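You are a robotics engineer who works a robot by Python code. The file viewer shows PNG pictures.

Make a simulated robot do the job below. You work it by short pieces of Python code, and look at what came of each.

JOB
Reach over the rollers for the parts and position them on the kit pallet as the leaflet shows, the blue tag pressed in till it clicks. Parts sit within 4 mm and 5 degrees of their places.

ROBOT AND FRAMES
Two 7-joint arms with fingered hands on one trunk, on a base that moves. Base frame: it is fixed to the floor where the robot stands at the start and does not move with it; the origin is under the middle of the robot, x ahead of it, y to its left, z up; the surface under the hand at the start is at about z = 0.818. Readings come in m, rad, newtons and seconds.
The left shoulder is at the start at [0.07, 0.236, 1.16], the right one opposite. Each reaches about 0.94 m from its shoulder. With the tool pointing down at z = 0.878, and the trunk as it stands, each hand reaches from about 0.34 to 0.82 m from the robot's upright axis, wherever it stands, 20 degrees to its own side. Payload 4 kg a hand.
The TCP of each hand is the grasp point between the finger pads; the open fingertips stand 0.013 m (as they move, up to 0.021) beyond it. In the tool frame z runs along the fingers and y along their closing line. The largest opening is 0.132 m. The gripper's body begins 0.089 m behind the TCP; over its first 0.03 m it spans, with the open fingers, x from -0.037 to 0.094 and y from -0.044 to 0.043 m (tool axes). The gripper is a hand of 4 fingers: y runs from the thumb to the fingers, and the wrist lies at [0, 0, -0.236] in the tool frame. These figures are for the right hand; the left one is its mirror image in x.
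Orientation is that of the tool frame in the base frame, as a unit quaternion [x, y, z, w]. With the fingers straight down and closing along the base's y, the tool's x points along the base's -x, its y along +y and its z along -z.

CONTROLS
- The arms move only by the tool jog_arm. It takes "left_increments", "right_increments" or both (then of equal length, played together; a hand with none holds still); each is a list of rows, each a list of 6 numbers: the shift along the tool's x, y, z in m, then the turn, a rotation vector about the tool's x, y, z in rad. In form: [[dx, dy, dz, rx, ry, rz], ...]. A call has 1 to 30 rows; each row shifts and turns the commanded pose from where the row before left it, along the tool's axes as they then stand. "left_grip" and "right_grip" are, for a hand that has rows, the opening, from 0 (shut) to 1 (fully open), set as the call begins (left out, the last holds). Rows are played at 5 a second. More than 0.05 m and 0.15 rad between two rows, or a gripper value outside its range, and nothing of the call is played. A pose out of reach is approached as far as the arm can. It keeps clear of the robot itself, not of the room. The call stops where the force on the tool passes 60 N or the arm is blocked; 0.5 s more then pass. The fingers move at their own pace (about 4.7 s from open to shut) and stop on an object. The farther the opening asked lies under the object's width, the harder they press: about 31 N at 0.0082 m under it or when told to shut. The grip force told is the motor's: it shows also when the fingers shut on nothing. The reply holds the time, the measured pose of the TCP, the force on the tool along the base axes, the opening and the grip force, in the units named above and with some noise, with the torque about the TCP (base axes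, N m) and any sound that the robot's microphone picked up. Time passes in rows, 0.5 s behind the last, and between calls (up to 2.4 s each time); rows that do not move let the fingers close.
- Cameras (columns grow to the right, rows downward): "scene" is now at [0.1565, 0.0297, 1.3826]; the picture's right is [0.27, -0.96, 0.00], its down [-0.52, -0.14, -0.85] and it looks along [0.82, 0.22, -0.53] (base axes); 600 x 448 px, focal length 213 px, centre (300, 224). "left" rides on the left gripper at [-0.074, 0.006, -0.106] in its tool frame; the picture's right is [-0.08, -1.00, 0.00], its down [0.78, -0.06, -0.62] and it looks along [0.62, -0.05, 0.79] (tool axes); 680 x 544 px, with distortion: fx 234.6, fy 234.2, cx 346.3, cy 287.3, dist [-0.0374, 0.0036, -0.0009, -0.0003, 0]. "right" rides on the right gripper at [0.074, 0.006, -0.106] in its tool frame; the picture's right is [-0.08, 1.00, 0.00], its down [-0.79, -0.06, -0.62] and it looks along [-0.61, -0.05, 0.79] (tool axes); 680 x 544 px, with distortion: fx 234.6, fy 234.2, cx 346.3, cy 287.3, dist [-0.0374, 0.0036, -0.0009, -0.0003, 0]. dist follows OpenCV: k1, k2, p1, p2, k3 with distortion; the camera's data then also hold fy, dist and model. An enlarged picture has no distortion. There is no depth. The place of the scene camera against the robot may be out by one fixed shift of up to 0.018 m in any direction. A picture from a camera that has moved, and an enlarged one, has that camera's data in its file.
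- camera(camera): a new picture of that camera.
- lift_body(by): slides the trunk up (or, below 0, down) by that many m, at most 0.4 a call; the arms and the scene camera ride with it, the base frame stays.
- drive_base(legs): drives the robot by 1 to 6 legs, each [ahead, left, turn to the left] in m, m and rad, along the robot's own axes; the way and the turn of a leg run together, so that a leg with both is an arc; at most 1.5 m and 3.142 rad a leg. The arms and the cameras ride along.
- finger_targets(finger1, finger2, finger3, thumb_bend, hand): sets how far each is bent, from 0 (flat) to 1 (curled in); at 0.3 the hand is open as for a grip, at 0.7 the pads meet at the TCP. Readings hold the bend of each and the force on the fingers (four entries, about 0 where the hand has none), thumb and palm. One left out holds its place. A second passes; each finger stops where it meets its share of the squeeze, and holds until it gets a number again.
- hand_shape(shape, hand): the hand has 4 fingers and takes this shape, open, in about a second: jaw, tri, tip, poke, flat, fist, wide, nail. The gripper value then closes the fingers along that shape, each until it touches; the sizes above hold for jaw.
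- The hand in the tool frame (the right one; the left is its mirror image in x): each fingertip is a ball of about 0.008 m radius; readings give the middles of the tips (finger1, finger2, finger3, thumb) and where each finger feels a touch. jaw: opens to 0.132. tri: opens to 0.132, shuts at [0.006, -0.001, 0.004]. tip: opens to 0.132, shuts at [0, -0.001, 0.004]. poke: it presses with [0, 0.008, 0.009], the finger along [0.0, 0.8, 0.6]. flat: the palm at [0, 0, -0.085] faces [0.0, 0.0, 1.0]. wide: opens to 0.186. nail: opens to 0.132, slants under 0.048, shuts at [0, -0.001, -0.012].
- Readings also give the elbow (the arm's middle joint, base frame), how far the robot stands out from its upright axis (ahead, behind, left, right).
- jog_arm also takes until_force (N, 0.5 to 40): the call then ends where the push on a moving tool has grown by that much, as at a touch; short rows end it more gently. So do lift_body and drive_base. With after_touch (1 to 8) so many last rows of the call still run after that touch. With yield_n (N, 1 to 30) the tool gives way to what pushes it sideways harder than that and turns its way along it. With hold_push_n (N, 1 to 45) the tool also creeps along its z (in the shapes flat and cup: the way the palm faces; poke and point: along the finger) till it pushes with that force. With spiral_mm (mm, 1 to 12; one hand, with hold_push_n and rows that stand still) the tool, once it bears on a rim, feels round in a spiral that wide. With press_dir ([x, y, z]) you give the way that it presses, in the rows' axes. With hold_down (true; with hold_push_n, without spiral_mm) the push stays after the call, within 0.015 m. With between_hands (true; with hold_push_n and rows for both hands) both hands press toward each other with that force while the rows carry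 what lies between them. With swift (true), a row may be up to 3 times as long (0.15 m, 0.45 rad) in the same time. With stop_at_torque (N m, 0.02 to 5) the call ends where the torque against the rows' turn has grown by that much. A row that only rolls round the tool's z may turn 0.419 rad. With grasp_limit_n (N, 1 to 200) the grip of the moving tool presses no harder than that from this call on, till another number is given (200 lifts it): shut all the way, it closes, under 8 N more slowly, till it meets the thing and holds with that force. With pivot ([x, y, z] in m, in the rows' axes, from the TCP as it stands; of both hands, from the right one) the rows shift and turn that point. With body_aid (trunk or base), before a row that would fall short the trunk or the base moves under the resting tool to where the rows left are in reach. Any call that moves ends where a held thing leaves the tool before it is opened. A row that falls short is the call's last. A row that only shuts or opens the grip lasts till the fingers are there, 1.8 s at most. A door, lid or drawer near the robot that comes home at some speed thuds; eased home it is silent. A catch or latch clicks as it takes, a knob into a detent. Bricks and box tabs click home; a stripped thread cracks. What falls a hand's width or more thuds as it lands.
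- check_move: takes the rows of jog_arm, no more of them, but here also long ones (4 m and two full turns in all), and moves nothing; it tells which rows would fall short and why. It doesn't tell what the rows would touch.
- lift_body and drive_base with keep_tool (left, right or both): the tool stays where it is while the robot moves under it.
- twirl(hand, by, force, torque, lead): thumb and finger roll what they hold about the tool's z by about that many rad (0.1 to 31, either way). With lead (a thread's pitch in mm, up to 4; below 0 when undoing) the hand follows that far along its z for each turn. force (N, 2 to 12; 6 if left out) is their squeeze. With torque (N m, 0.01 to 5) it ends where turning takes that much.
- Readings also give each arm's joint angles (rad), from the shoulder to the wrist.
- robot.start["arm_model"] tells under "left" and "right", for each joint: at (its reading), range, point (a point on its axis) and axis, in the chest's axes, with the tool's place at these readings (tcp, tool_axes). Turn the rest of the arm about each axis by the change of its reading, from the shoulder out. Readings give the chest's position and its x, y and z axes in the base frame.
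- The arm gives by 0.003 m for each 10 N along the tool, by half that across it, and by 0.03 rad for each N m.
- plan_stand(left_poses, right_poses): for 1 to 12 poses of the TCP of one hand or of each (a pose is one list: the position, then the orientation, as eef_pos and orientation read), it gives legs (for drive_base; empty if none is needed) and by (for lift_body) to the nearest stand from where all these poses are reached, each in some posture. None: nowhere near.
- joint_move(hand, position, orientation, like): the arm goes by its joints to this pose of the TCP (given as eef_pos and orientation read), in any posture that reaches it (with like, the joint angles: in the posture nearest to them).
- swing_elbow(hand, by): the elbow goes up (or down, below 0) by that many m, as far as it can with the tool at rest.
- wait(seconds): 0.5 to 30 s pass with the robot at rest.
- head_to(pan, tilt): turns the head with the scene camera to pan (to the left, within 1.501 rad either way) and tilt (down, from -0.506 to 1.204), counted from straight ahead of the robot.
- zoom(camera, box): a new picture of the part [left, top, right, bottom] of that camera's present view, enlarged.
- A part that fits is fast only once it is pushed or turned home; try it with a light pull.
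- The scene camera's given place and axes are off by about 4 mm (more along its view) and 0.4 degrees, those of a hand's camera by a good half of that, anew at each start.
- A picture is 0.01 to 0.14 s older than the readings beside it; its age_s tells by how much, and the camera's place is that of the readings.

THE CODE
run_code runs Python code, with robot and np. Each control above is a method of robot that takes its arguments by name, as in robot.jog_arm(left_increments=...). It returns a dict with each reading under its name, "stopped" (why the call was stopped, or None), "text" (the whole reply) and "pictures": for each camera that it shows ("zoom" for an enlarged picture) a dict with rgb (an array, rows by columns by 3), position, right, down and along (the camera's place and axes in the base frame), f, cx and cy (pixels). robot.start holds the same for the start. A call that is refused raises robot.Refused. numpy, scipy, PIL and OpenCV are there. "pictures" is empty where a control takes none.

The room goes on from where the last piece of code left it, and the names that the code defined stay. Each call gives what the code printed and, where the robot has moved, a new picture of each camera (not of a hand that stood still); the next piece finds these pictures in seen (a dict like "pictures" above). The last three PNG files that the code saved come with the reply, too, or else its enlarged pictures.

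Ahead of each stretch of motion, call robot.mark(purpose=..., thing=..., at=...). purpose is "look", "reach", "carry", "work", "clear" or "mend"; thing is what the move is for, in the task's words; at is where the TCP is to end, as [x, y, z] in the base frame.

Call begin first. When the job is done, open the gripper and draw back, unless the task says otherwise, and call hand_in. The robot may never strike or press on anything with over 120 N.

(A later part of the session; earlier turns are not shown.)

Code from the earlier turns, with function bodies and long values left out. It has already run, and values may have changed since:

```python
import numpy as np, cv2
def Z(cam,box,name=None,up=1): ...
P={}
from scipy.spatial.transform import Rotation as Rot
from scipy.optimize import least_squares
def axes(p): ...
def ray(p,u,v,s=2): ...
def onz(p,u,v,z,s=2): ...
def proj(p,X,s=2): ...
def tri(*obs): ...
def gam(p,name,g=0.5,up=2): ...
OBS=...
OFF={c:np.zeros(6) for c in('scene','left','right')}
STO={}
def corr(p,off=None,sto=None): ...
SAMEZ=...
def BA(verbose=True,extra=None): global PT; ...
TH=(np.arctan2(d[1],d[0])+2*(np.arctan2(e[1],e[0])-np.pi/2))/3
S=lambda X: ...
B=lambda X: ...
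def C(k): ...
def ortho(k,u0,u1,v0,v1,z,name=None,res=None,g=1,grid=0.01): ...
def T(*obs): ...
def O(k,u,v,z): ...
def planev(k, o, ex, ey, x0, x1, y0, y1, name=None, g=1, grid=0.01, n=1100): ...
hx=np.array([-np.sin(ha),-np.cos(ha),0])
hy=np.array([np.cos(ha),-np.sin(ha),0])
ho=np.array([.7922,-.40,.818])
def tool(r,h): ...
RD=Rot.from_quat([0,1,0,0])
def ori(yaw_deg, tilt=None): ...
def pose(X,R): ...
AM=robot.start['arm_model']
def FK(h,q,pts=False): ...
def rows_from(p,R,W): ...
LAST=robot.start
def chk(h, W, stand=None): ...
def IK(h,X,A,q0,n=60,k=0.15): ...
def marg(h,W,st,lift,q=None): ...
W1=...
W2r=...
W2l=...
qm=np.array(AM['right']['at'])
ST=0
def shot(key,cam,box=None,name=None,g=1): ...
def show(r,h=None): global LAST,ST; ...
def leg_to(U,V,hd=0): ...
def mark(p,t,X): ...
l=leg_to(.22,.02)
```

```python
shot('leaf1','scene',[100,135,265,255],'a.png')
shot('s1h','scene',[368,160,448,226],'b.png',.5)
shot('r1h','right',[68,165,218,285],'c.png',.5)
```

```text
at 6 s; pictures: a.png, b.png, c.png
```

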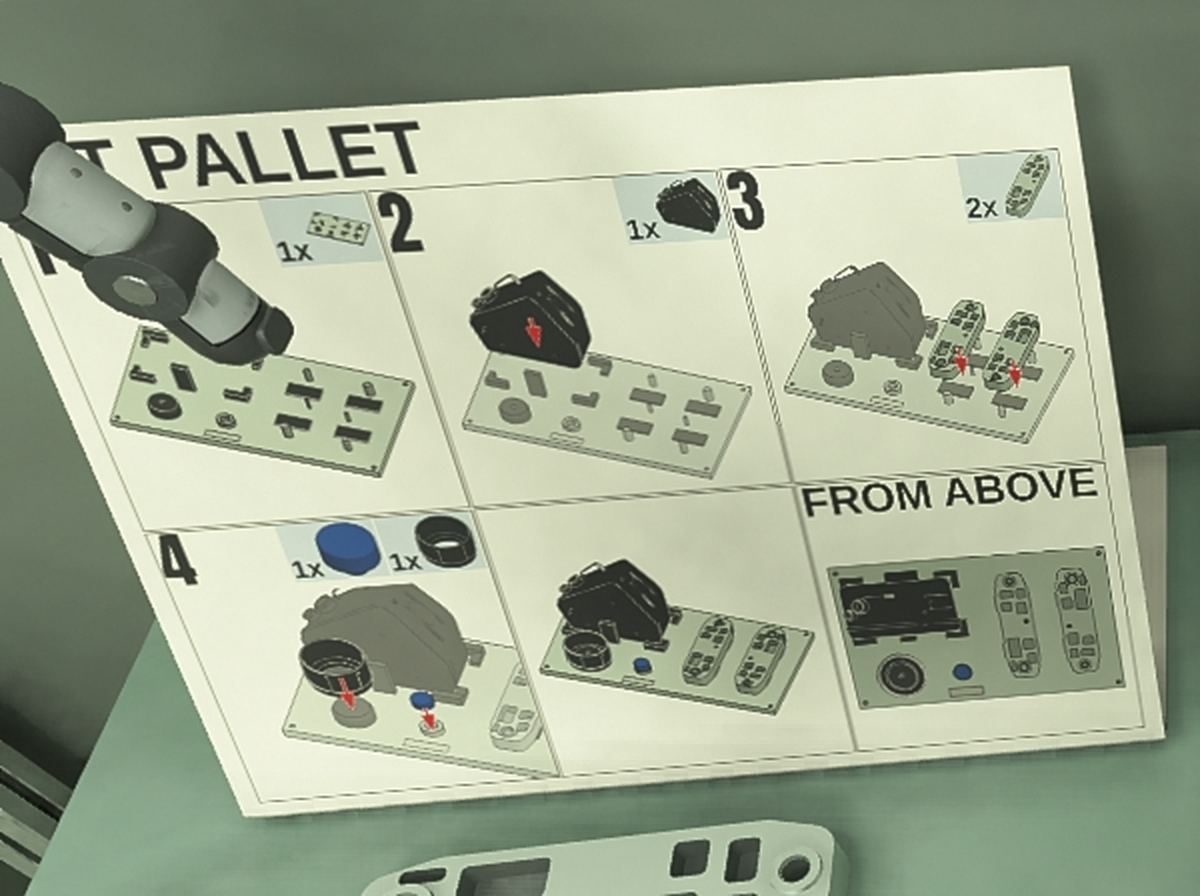

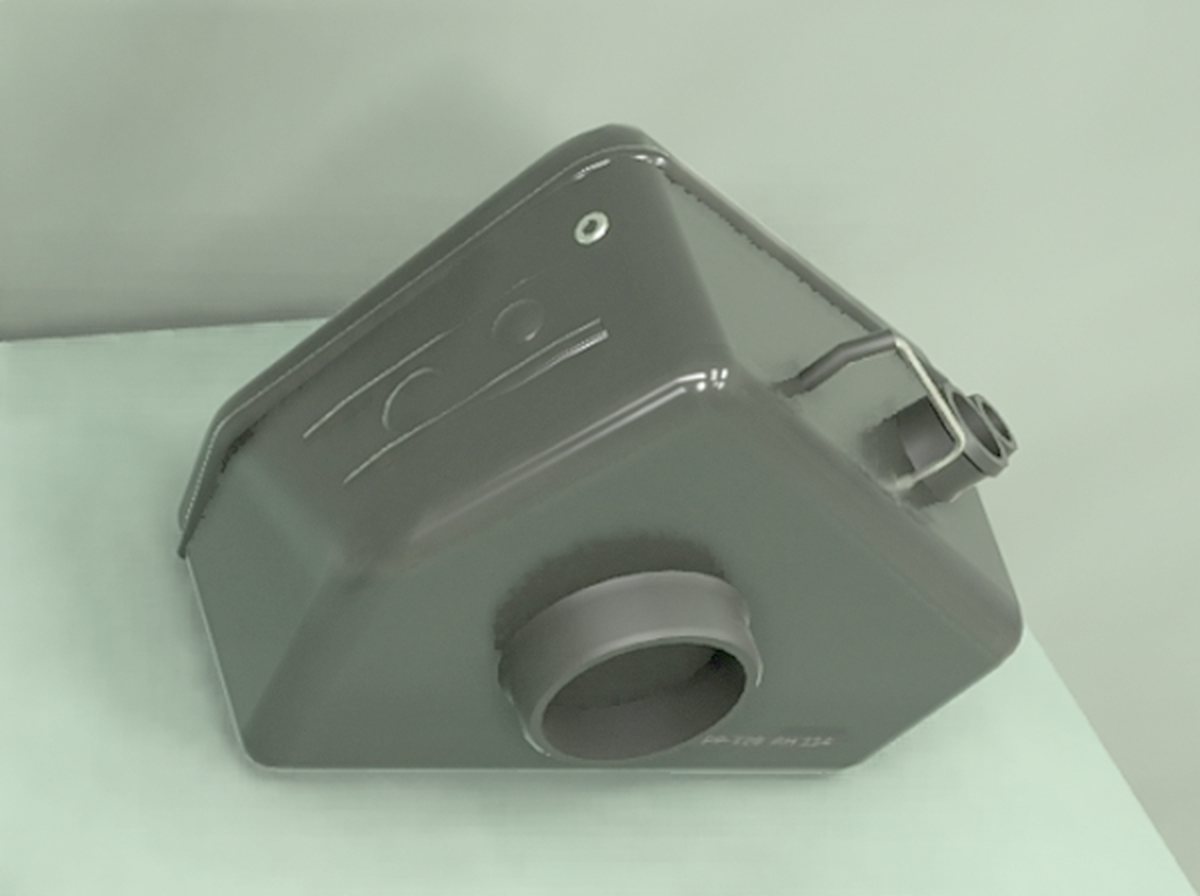

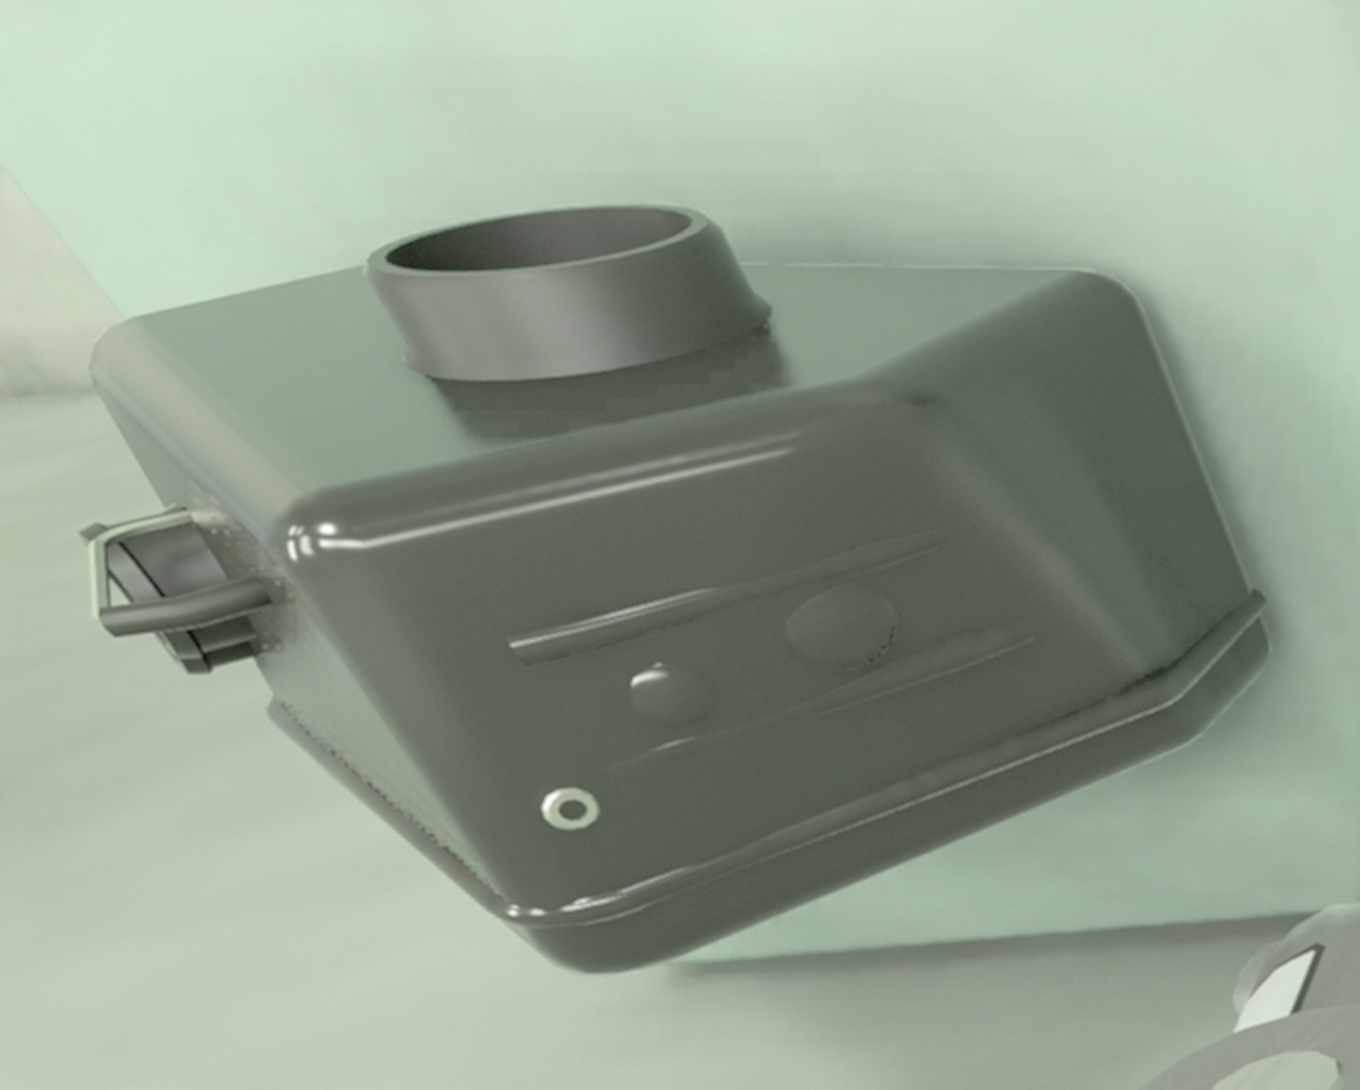

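```python
shot('s1pal','scene',[198,250,394,390],'a.png')
shot('r1p2','right',[252,197,364,287],'b.png')
shot('l1p1','left',[212,60,416,222],'c.png',1.5)
```

```text
at 6 s; pictures: a.png, b.png, c.png
```

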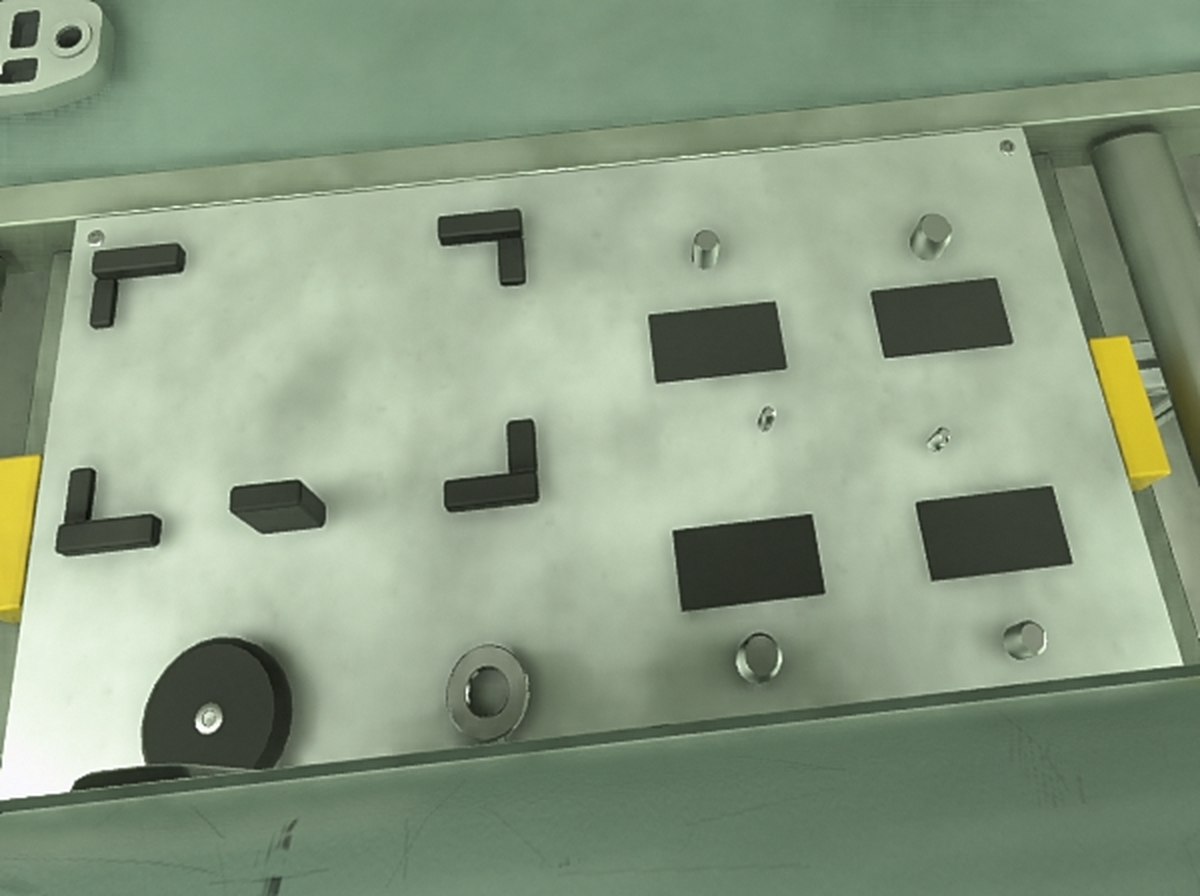

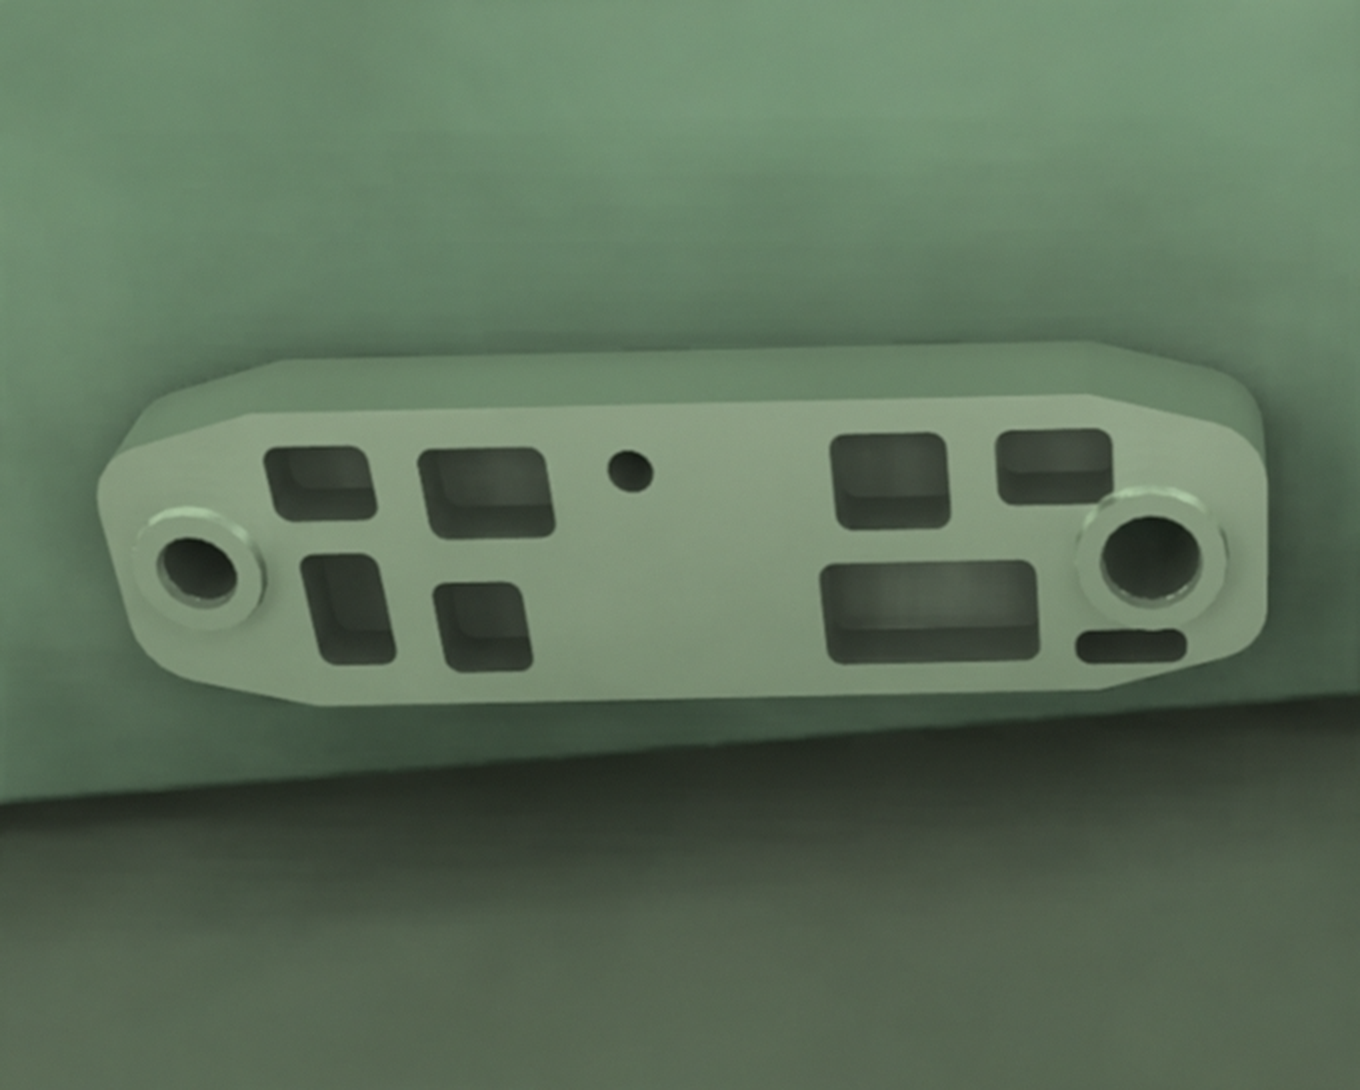

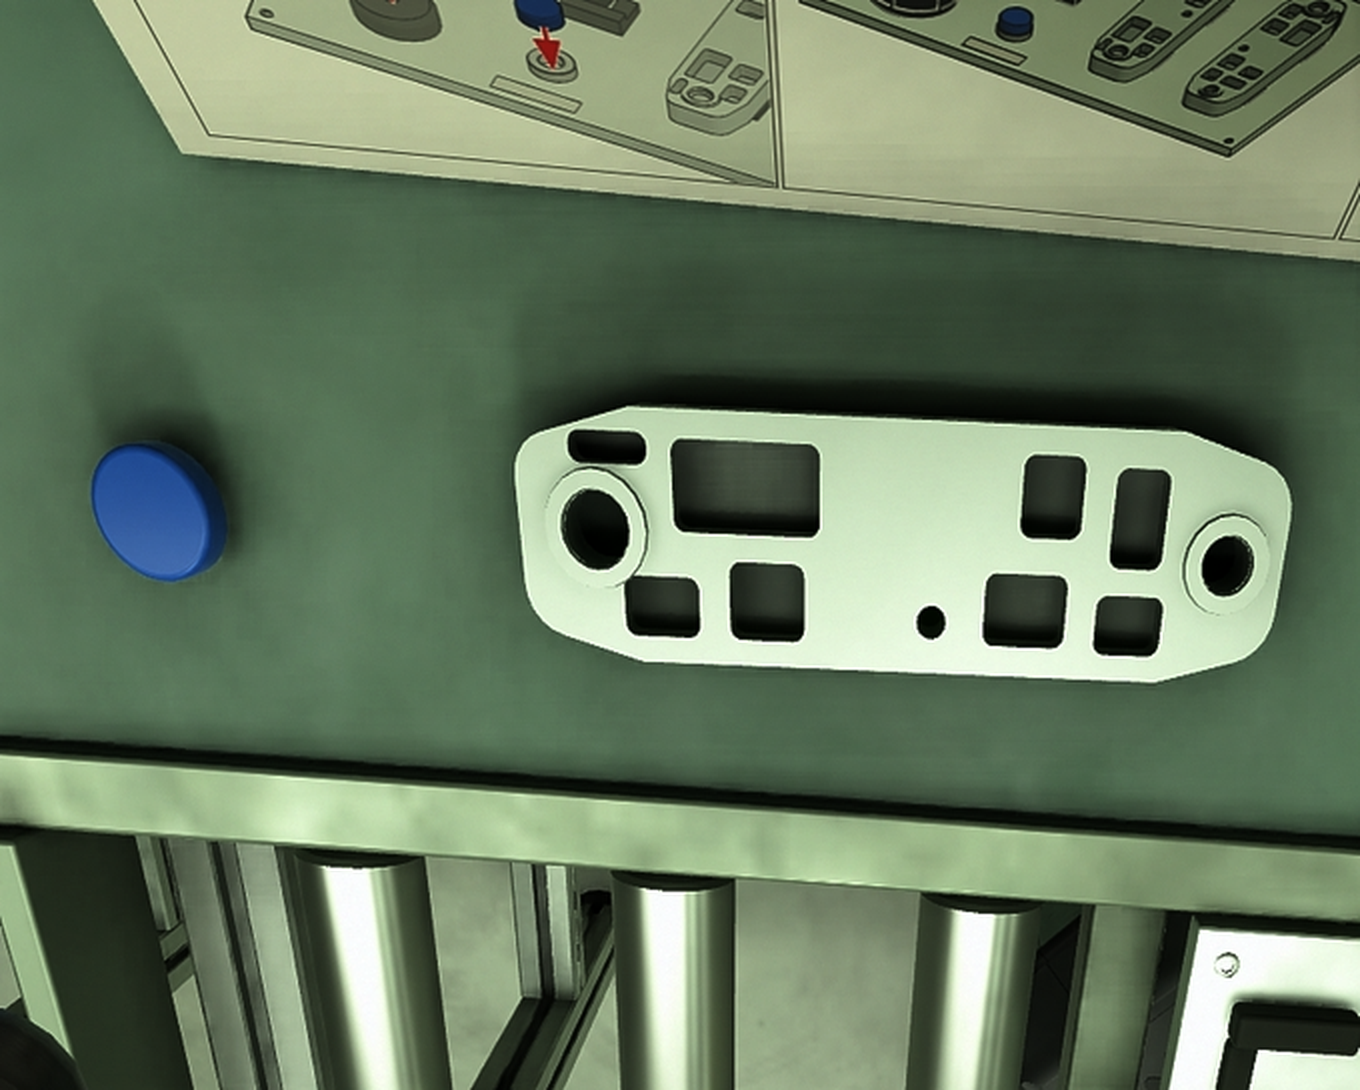

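```python
shot('s1p2','scene',[285,178,375,248],'a.png')
shot('r1p1','right',[522,20,680,146],'b.png',1.5)
shot('s1p1','scene',[104,216,222,304],'c.png')
shot('l1pal','left',[370,160,610,350]); shot('r1ring','right',[205,110,295,186]); shot('l1ring','left',[600,105,680,180]); shot('s1ring','scene',[326,211,372,248]);shot('l1tag','left',[205,110,260,155]);shot('r1pal','right',[170,0,290,90])
```

```text
at 6 s; pictures: a.png, b.png, c.png
```

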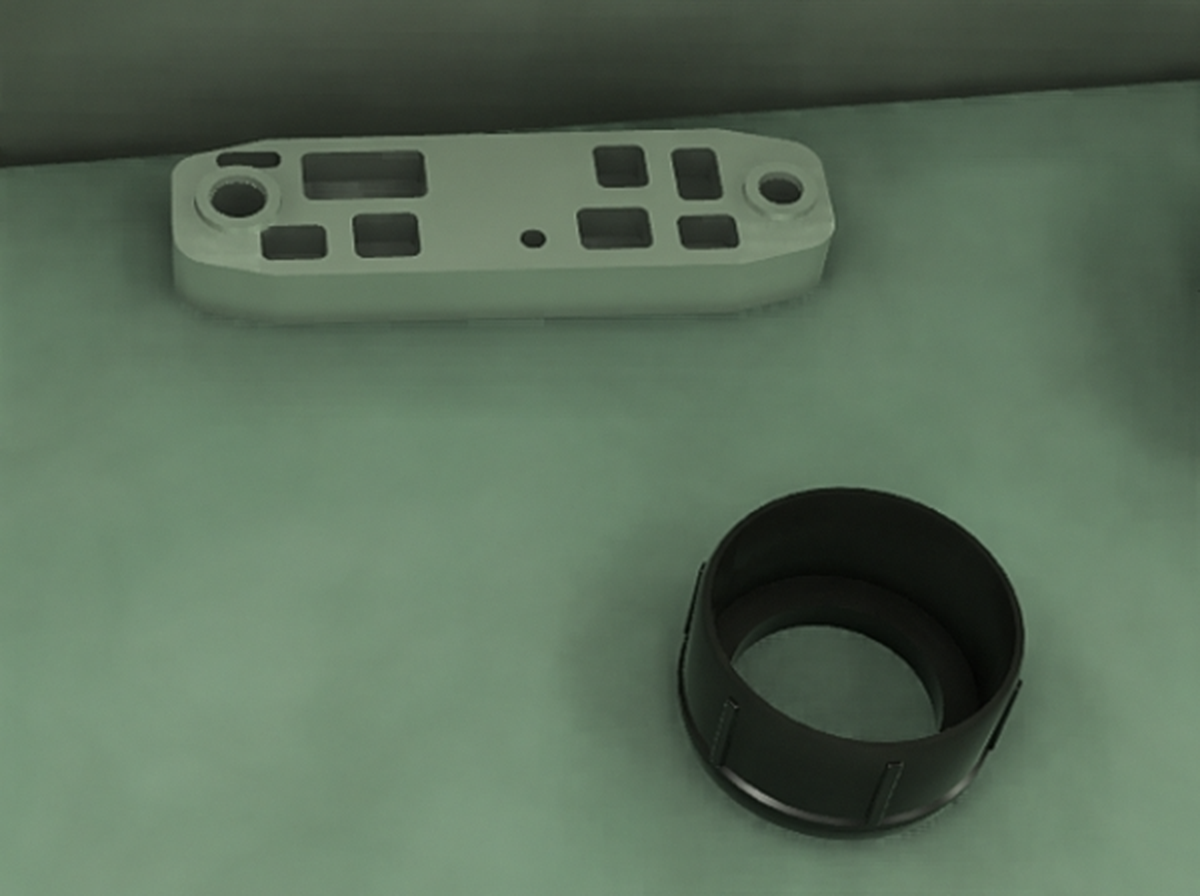

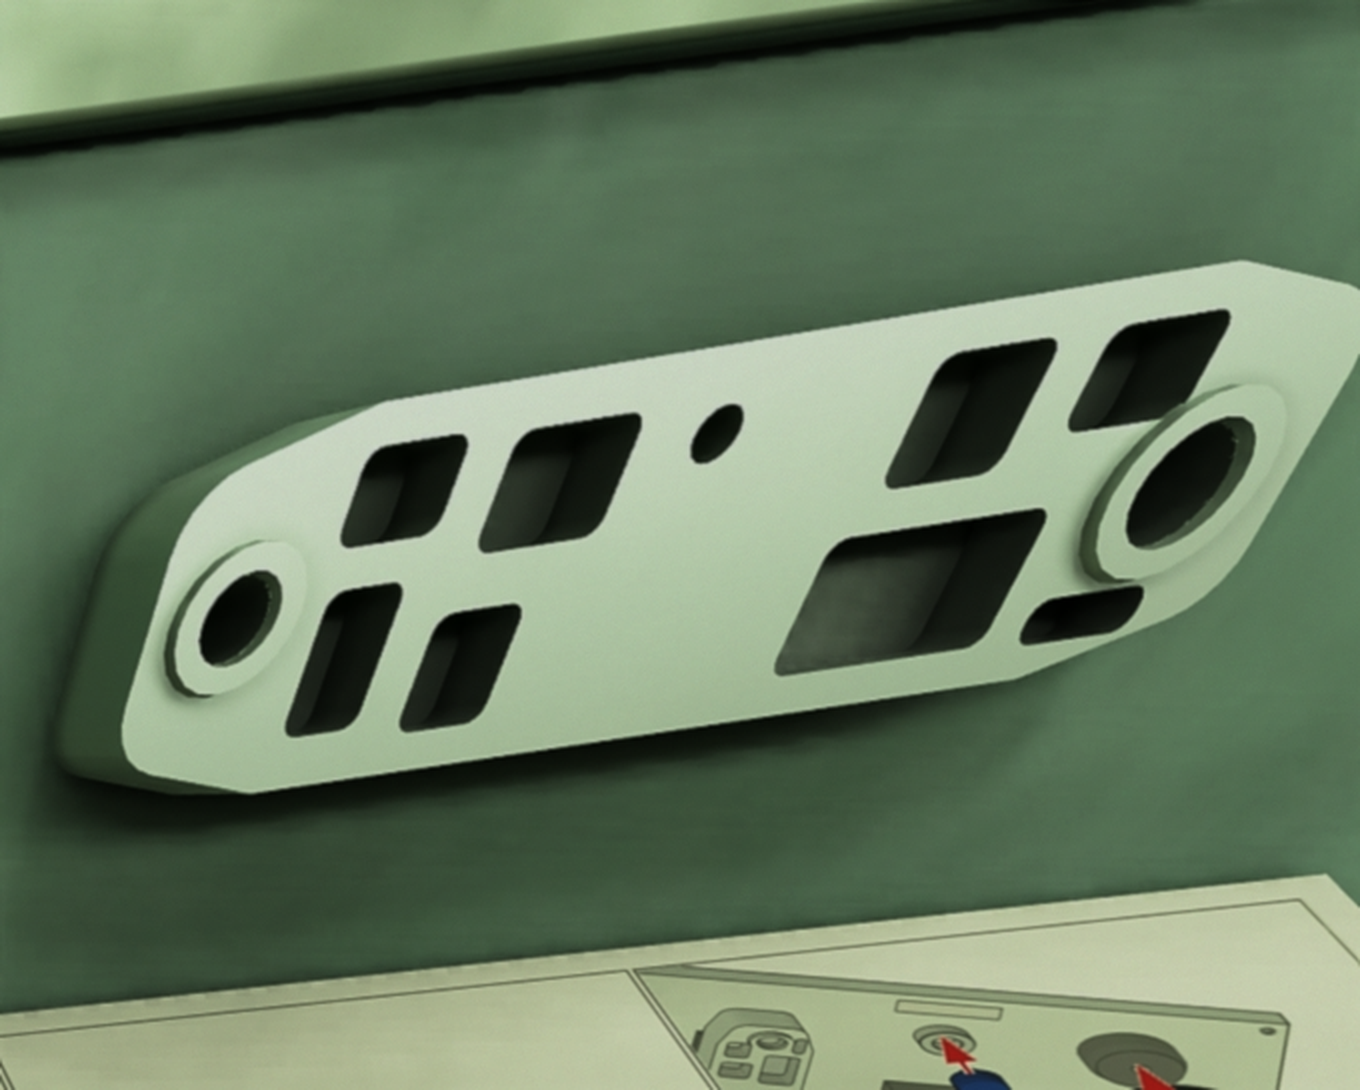

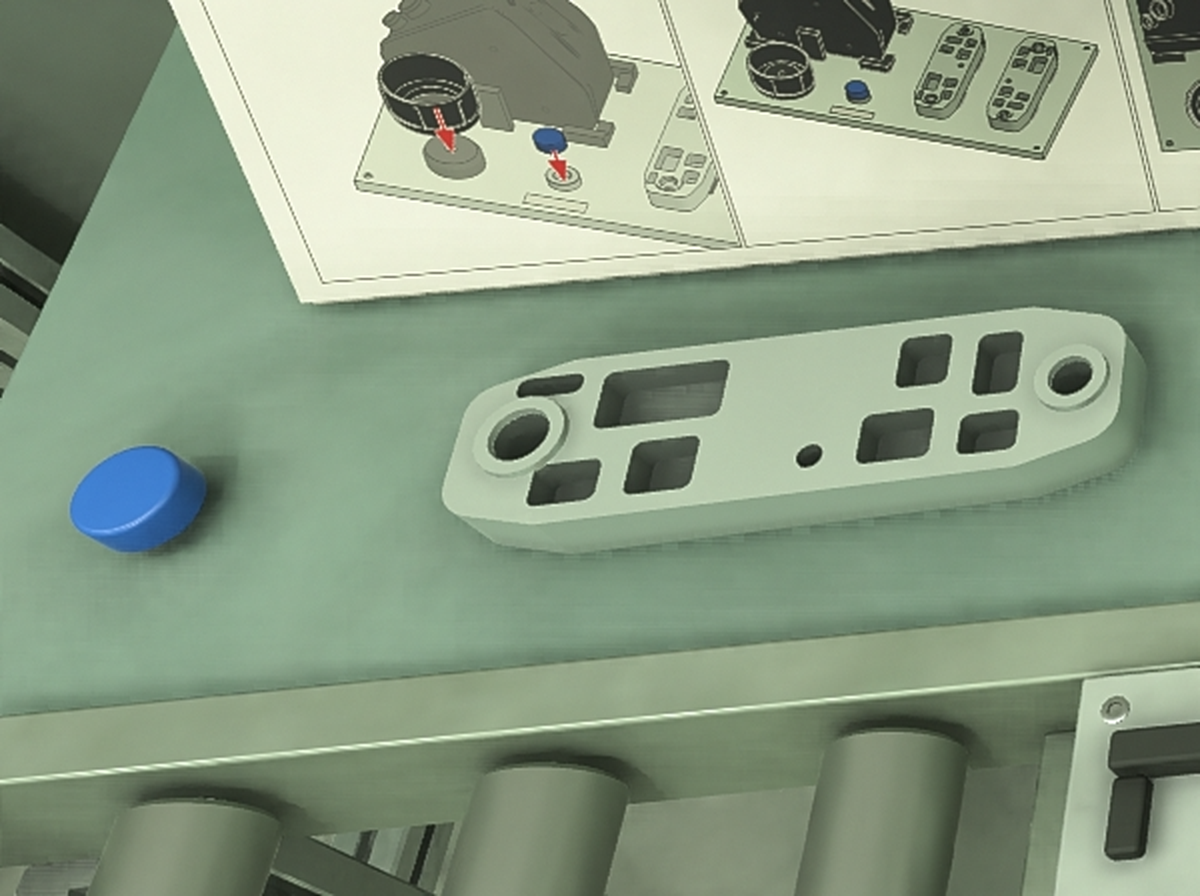

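```python
def add(k,**pts):
    for n,(u,v) in pts.items():
        OBS[n]=[o for o in OBS.get(n,[]) if o[0]!=k]+[(k,u,v)]
add('s1pal',Afar=(707,240),Bfar=(935,228),Amid=(769,412),Bmid=(944,433),Bnear=(1033,638),Anear=(761,653),p1=(996,278),p2=(776,302),p3=(1073,562),p4=(812,515),p5=(649,315),p6=(932,581),sFR=(1008,147),sFL=(96,238),boss=(209,718),sock=(486,692),P1sm=(69,37))
add('r1p2',P2mid=(630,471),P2a=(486,493),P2b=(930,612),P2c=(349,609),P2sm=(196,573),P2big=(1151,562))
add('s1p2',P2mid=(533,239),P2a=(614,228),P2b=(364,174),P2c=(697,174),P2sm=(781,188),P2big=(238,197))
add('spl2',P2big=(250,240)); add('rpl2',P2sm=(217,705))
add('l1p1',P1big=(594,527),P1mid=(931,622),P1sm=(1228,565),tag=(152,512),sFL=(1227,964))
add('r1p1',P1big=(1191,483),P1mid=(717,433),P1sm=(241,618))
add('s1p1',P1big=(518,434),P1mid=(809,455),P1sm=(1070,375),tag=(126,491),sFL=(1115,710))
add('spl1',P1sm=(1023,454))
add('s1h',eye=(591,228),hlab=(826,741)); add('r1h',eye=(571,809)); add('rh2',eye=(796,902),hlab=(364,241)); add('hous2',hlab=(882,736))
import inspect
def BA(verbose=True,extra=None,only=None):
    global PT
    from scipy.sparse import lil_matrix
    names=[n for n in OBS if len(OBS[n])>1]; X0=np.array([tri(*[(C(k),u,v) for k,u,v in OBS[n]])[0] for n in names])
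    sts=sorted({(P[k]['cam'],P[k]['st']) for n in names for k,_,_ in OBS[n]})
    pics=sorted({k for n in names for k,_,_ in OBS[n]})
    byp={k:np.array([(i,u,v) for i,n in enumerate(names) for kk,u,v in OBS[n] if kk==k]) for k in pics}
    def un(x):
        off={c:x[6*i:6*i+6] for i,c in enumerate(('scene','left','right'))}
        sto={s:x[18+6*i:24+6*i] for i,s in enumerate(sts)}
        return off,sto,x[18+6*len(sts):].reshape(-1,3)
    def res(x,rep=False):
        off,sto,X=un(x); r=[]
        for k in pics:
            q=corr(P[k],off,sto); a=byp[k]; e=proj(q,X[a[:,0].astype(int)])-a[:,1:]
            if rep:
                for (i,u,v),ee in zip(byp[k],e):
                    if np.hypot(*ee)>3: print('  big',k,names[int(i)],ee)
            r+=list(e.ravel()/1.2)
        r+=list(off['scene']/np.array([.011,.011,.012,.007,.007,.007]))
        for c in('left','right'): r+=list(off[c]/np.array([.002,.002,.003,.004,.004,.004]))
        for s in sts: r+=list(sto[s]/np.array([.003 if s[0]=='scene' else .0004]*3+[.0012]*3))
        D=dict(zip(names,X))
        for g in SAMEZ:
            zz=np.array([D[n][2] for n in g if n in D]); r+=list((zz-zz.mean())/.0002)
        if extra: r+=list(extra(D))
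        return np.array(r)
    x0=np.r_[OFF['scene'],OFF['left'],OFF['right'],np.concatenate([STO.get(s,np.zeros(6)) for s in sts]),X0.ravel()]
    s=least_squares(res,x0,x_scale=.001,loss='soft_l1',f_scale=2,max_nfev=25)
    off,sto,X=un(s.x); OFF.update(off); STO.update(sto); PT=dict(zip(names,X)); res(s.x,True)
    print('cost',s.cost,'n',len(s.fun)-len(s.x))
    for c in OFF: print(c,OFF[c]*1000)
    for c in sts: print(c,(STO[c]*1000).round(2))
    for n in (only or names): print(n,S(PT[n]))
SAMEZ.append(['P1big','P1sm','P2big','P2sm'])
BA()
```

```text
cost 36.74353794629741 n 167
scene [-12.8824   5.9007   1.1942  -1.953   -0.3988  -6.5125]
left [ 0.0647 -0.6579 -1.7074  3.353   1.3081 -2.1333]
right [-1.2863 -0.4109 -0.8974  0.3275  0.2744  2.9162]
('left', 0) [-0.03  0.2   0.13 -0.96  0.52 -0.73]
('left', 3) [ 0.04 -0.23 -0.16  1.34 -0.4   0.53]
('right', 0) [-0.05  0.32 -0.21 -0.99  0.56 -0.18]
('right', 3) [ 0.01 -0.34  0.19  1.03 -0.54  0.44]
('scene', 0) [-0.2   0.25 -0.44 -0.01 -0.46  0.05]
('scene', 3) [-0.63  0.17  0.51 -0.05  0.45 -0.22]
Afar [ 0.5562 -0.0379  0.8566]
Bfar [ 0.5514 -0.1447  0.8568]
Amid [ 0.4793 -0.0539  0.8566]
Bmid [ 0.4635 -0.1268  0.8566]
Bnear [ 0.3864 -0.143   0.8567]
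Anear [ 0.3918 -0.036   0.8566]
p1 [ 0.5309 -0.1725  0.8375]
p2 [ 0.5308 -0.0675  0.8375]
p3 [ 0.4118 -0.1728  0.8376]
p4 [ 0.4411 -0.0677  0.8374]
p5 [ 0.5311 -0.008   0.8375]
p6 [ 0.4117 -0.1131  0.8375]
sNR [ 0.3477 -0.1968  0.8344]
sFR [ 0.5953 -0.1968  0.8345]
sNL [0.3472 0.2505 0.8345]
sFL [0.5948 0.2507 0.8346]
boss [0.3932 0.1769 0.8541]
sock [0.3913 0.0719 0.8431]
lab1 [0.3614 0.0417 0.8342]
lab2 [0.3452 0.1015 0.8341]
P1big [0.6963 0.4391 0.8449]
P1mid [0.6813 0.3506 0.8424]
tag [0.6915 0.5539 0.8412]
P2mid [ 0.9032 -0.1317  0.8424]
P2a [ 0.905  -0.1569  0.8424]
P2b [ 0.9344 -0.0846  0.8424]
P2c [ 0.9247 -0.1863  0.8424]
P1sm [0.6999 0.2744 0.845 ]
P2sm [ 0.9141 -0.2096  0.845 ]
P2big [ 0.9268 -0.045   0.8449]
eye [ 0.8507 -0.3864  0.9679]
hlab [ 0.7813 -0.478   0.8417]
at 6 s; pictures: none, as the robot has not moved
```

```python
H3=lambda X:np.array([(X-ho)@hx,(X-ho)@hy,X[2]-.818])*1000
for k,u,v in [('rh2',380,185),('rh2',985,88),('hous2',230,735),('hous2',890,788),('s1h',280,770),('s1h',830,772),('r1h',750,263),('r1h',1060,268),('r1h',1150,325),('r1h',1245,580),('s1h',190,570),('s1h',238,745)]:
    print(k,u,v,H3(O(k,u,v,.822)),H3(O(k,u,v,.826)))
print('eye',H3(S(PT['eye'])),'lab',H3(S(PT['hlab'])))
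for n,a,b in [('pipe base',(788,388),(268,590)),('wire end',(905,483),(196,516)),('flange bot',(182,555),(1260,592)),('rib',(603,328),(515,650)),('neck',(645,695),(537,240)),('hl',(712,378),(312,541))]:
    X,e=T(('s1h',*a),('r1h',*b)); print(n,H3(X),e)
planev('s1h',ho,hx,[0,0,1],-.1,.15,-.01,.18,'a.png',.5)
planev('r1h',ho,hx,[0,0,1],-.1,.15,-.01,.18,'b.png',.5)
planev('r1h',ho+[0,0,.15],hx,hy,-.1,.1,-.04,.14,'c.png',.5)
```

```text
rh2 380 185 [83.1083  1.5099  4.    ] [79.8668 -2.6009  8.    ]
rh2 985 88 [-60.4563   2.1949   4.    ] [-62.0618  -1.9237   8.    ]
hous2 230 735 [-60.0828   2.8456   4.    ] [-62.0384  -2.0433   8.    ]
hous2 890 788 [88.7331  3.2609  4.    ] [85.705 -1.631  8.   ]
s1h 280 770 [-60.0681   1.7782   4.    ] [-62.0756  -1.2826   8.    ]
s1h 830 772 [90.7232  2.2036  4.    ] [87.7558 -0.8599  8.    ]
r1h 750 263 [17.0138 -0.4657  4.    ] [13.7161 -1.5917  8.    ]
r1h 1060 268 [-52.9931  -0.5761   4.    ] [-55.683   -1.7011   8.    ]
r1h 1150 325 [-68.5554  11.7426   4.    ] [-71.1103  10.5106   8.    ]
r1h 1245 580 [-68.1234  73.9422   4.    ] [-70.682   72.1703   8.    ]
s1h 190 570 [-69.6709  74.0444   4.    ] [-71.6173  70.5235   8.    ]
s1h 238 745 [-69.7004  10.3495   4.    ] [-71.6466   7.2341   8.    ]
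eye [-19.7458  56.6723 149.8777] lab [78.7518 -2.4295 23.7248]
pipe base [ 24.9746  20.5464 133.6607] [1.3165 1.3165]
wire end [70.8685 21.8167 98.6568] [0.6902 0.6902]
flange bot [-73.6208  74.9628   9.1108] [0.3323 0.3323]
rib [-23.9133  26.597  145.7443] [0.0502 0.0502]
neck [  6.0738 -21.2588  65.6441] [0.34 0.34]
hl [ -7.4531   4.3447 151.4876] [0.0113 0.0113]
at 6 s; pictures: a.png, b.png, c.png
```

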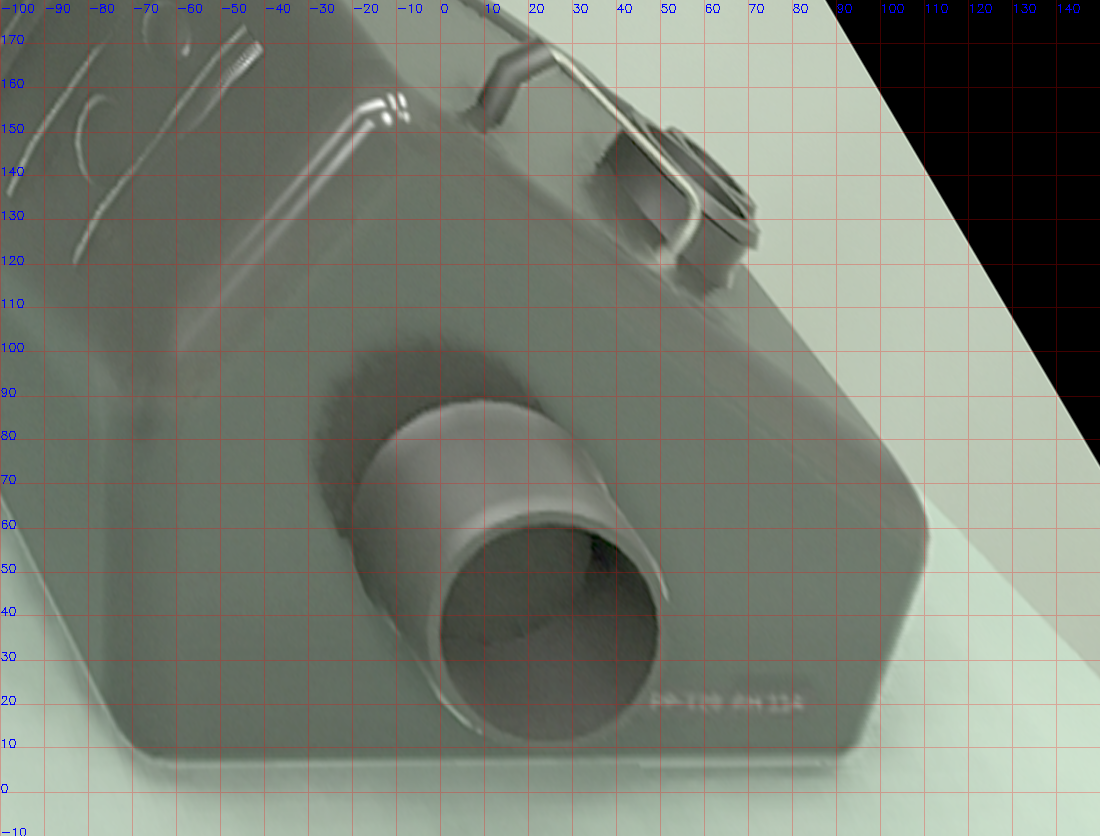

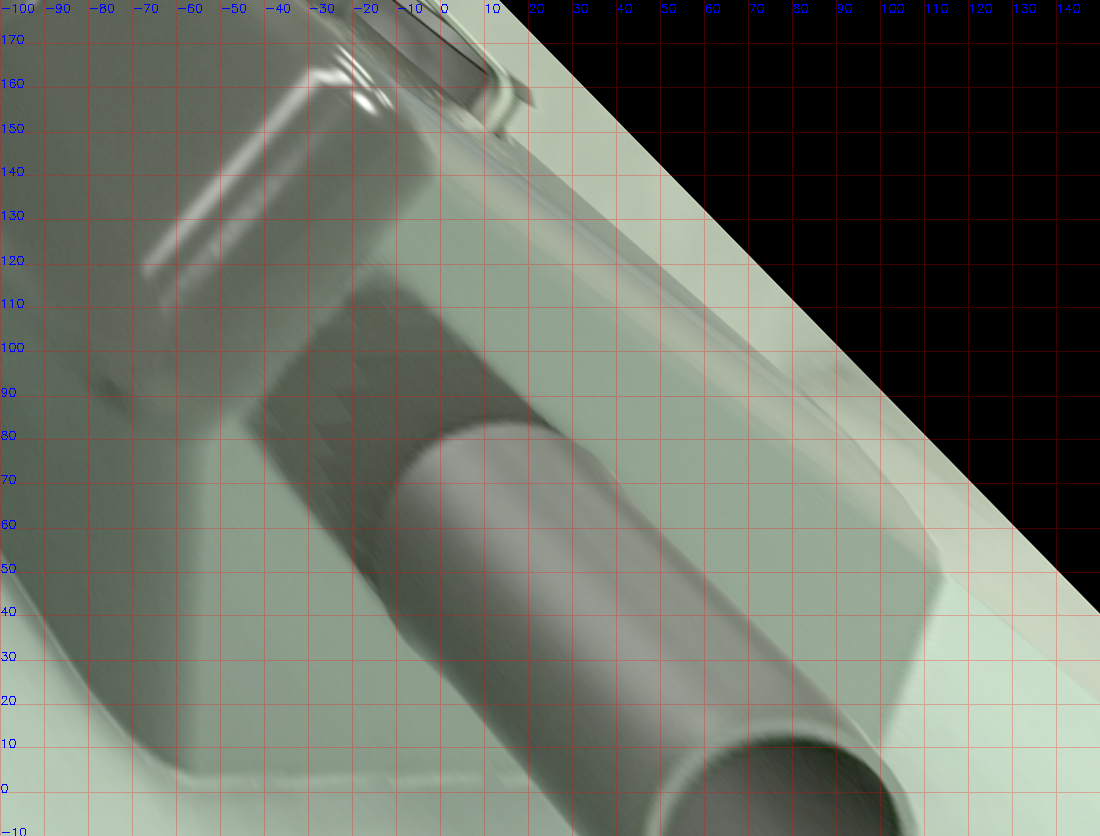

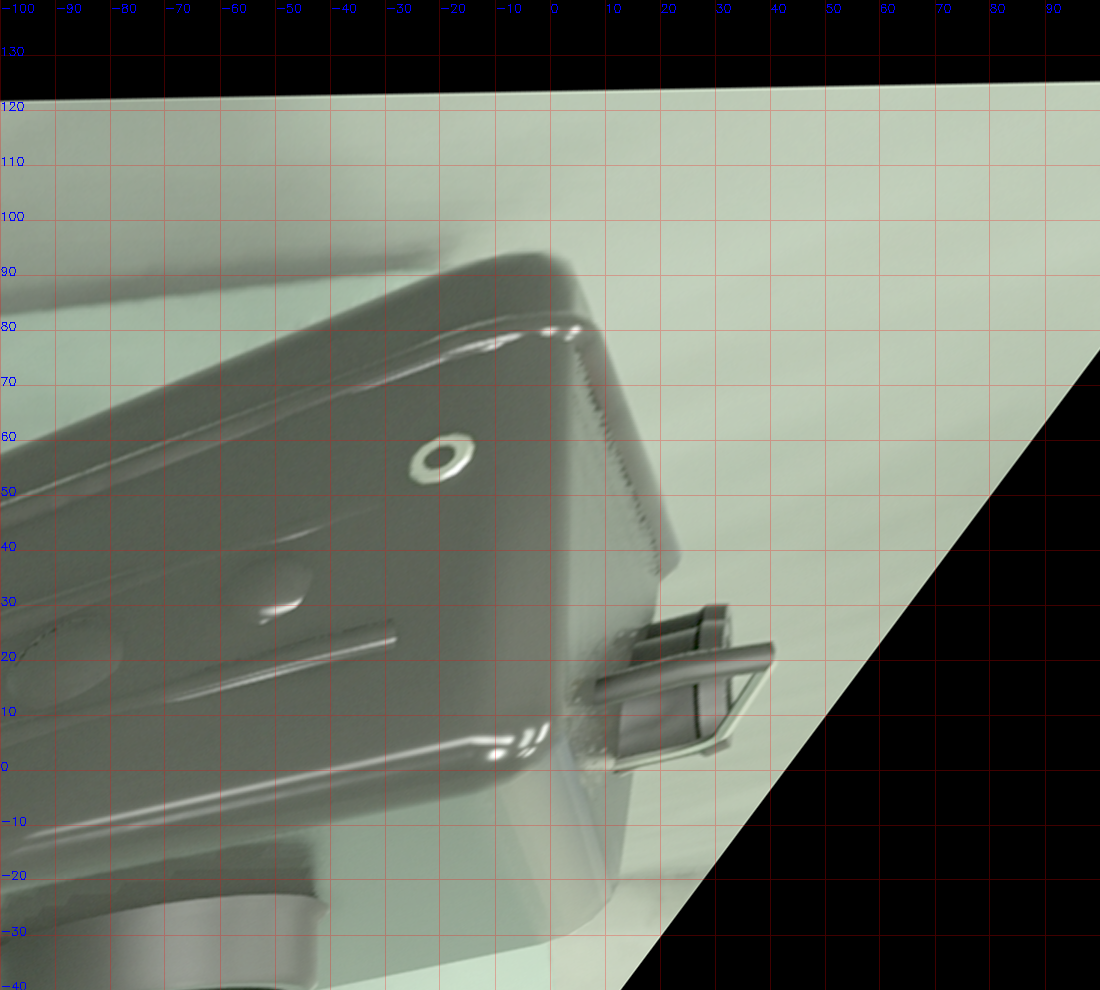

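```python
from scipy.interpolate import PchipInterpolator
def cur(h):
    p,R=tool(LAST,h); yv=S(R.apply([0,1,0])); return S(p),np.degrees(np.arctan2(-yv[0],yv[1])),R
def path(h,W,step=.04,rot=.13,y0=None,ease=True,nmin=2):
    # W: [(station xyz, yaw deg[, tilt deg rotvec])]
    p,y,R=cur(h)
    if y0 is None: y0=W[0][1]
    y+=360*round((y0-y)/360)
    t0=np.degrees(S((R*ori(y).inv()).as_rotvec()))
    K=np.array([np.r_[p,y,t0]]+[np.r_[w[0],w[1],w[2] if len(w)>2 else np.zeros(3)] for w in W])
    cost=lambda D:np.maximum(np.linalg.norm(D[:,:3],axis=1)/step,np.radians(np.linalg.norm(D[:,3:],axis=1))/rot)
    s=np.r_[0,np.cumsum(cost(np.diff(K,axis=0))+1e-6)]
    f=PchipInterpolator(s,K); ss=np.linspace(0,s[-1],600); c=np.r_[0,np.cumsum(cost(np.diff(f(ss),axis=0))+1e-9)]
    n=max(nmin,int(np.ceil(c[-1]+(1.5 if ease else 0)))); w=np.ones(n)
    if ease and n>=4: w[[0,-1]]=.45; w[[1,-2]]=.8
    Q=f(np.interp(np.cumsum(w)/w.sum()*c[-1],c,ss))
    return rows_from(B(p),R,[(B(q[:3]),ori(q[3],q[4:])) for q in Q])
def go(h,W,grip=None,check=True,step=.04,rot=.13,y0=None,ease=True,nmin=2,**kw):
    rows=path(h,W,step,rot,y0,ease,nmin); print('rows',len(rows)); assert len(rows)<=30
    if check:
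        c=robot.check_move(**{h+'_increments':rows}); t=c['text'].split('\n')[0]; print(t)
        assert 'would fall short: row' not in t
    if grip is not None: kw[h+'_grip']=grip
    r=robot.jog_arm(**{h+'_increments':rows},**kw); show(r,h); return r
GH=ho+.004*hx+.0472*hy+[0,0,.126]; print(GH)
print(chk('right',[(GH+[0,0,.06],-96.15),(GH,-96.15),(GH+[0,0,.06],-96.15),([.72,-.2,1.03],-20),([.52,.14,1.03],90),([.52,.14,.96],90)])['text'])
mark('reach','housing (black part)',GH)
go('right',[(GH+[-.01,.05,.12],-88),(GH+[0,0,.06],-96.15)],y0=0)
```

```text
[ 0.8387 -0.409   0.944 ]
every row is in reach
right fingertips at the last pose, as now bent (base frame): [[0.402, 0.226, 0.955], [0.396, 0.248, 0.955], [0.39, 0.27, 0.955], [0.54, 0.286, 0.956]]
rows 16
every row is in reach
t 9.9 stopped None [("right joints allow a turn about the tool's z of", [0.873, -5.236])]
  right [ 0.8389 -0.4094  1.004 ] yaw -95.85 z [-0.0006  0.0044 -1.    ] F [0.1, 0.3, 0.4] M [-0.02, 0.04, -0.03] w 0.1318 0.1 [0.1, 0.1, 0.1, 0.0, 0.1, 0.1] q [2.037, 0.682, -2.375, 1.194, -1.232, 0.511, 2.115]
at 10 s; pictures: scene, right
```

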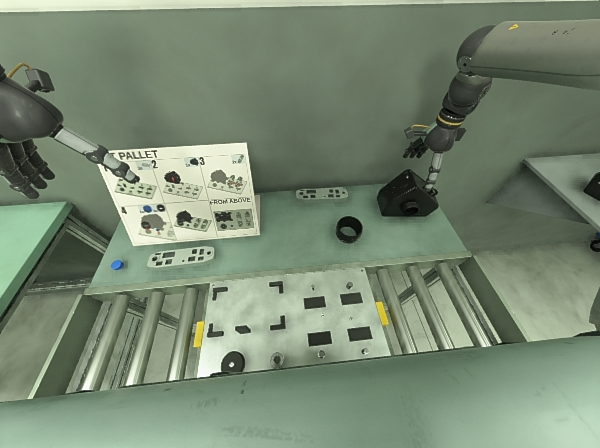

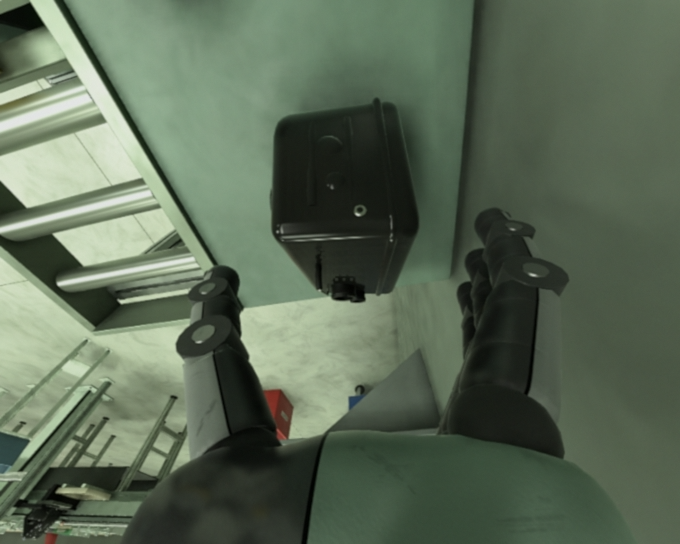

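```python
shot('r2h','right',[215,90,485,306],'a.png',.5)
print(proj(C('r2h'),PT['eye']))
planev('r2h',ho+[0,0,.145],hx,hy,-.1,.06,-.03,.13,'b.png',.5)
planev('r2h',ho+[0,0,.08],hx,hy,-.1,.06,-.03,.13,'c.png',.5)
```

```text
[[726.1849 599.3286]]
at 10 s; pictures: a.png, b.png, c.png
```

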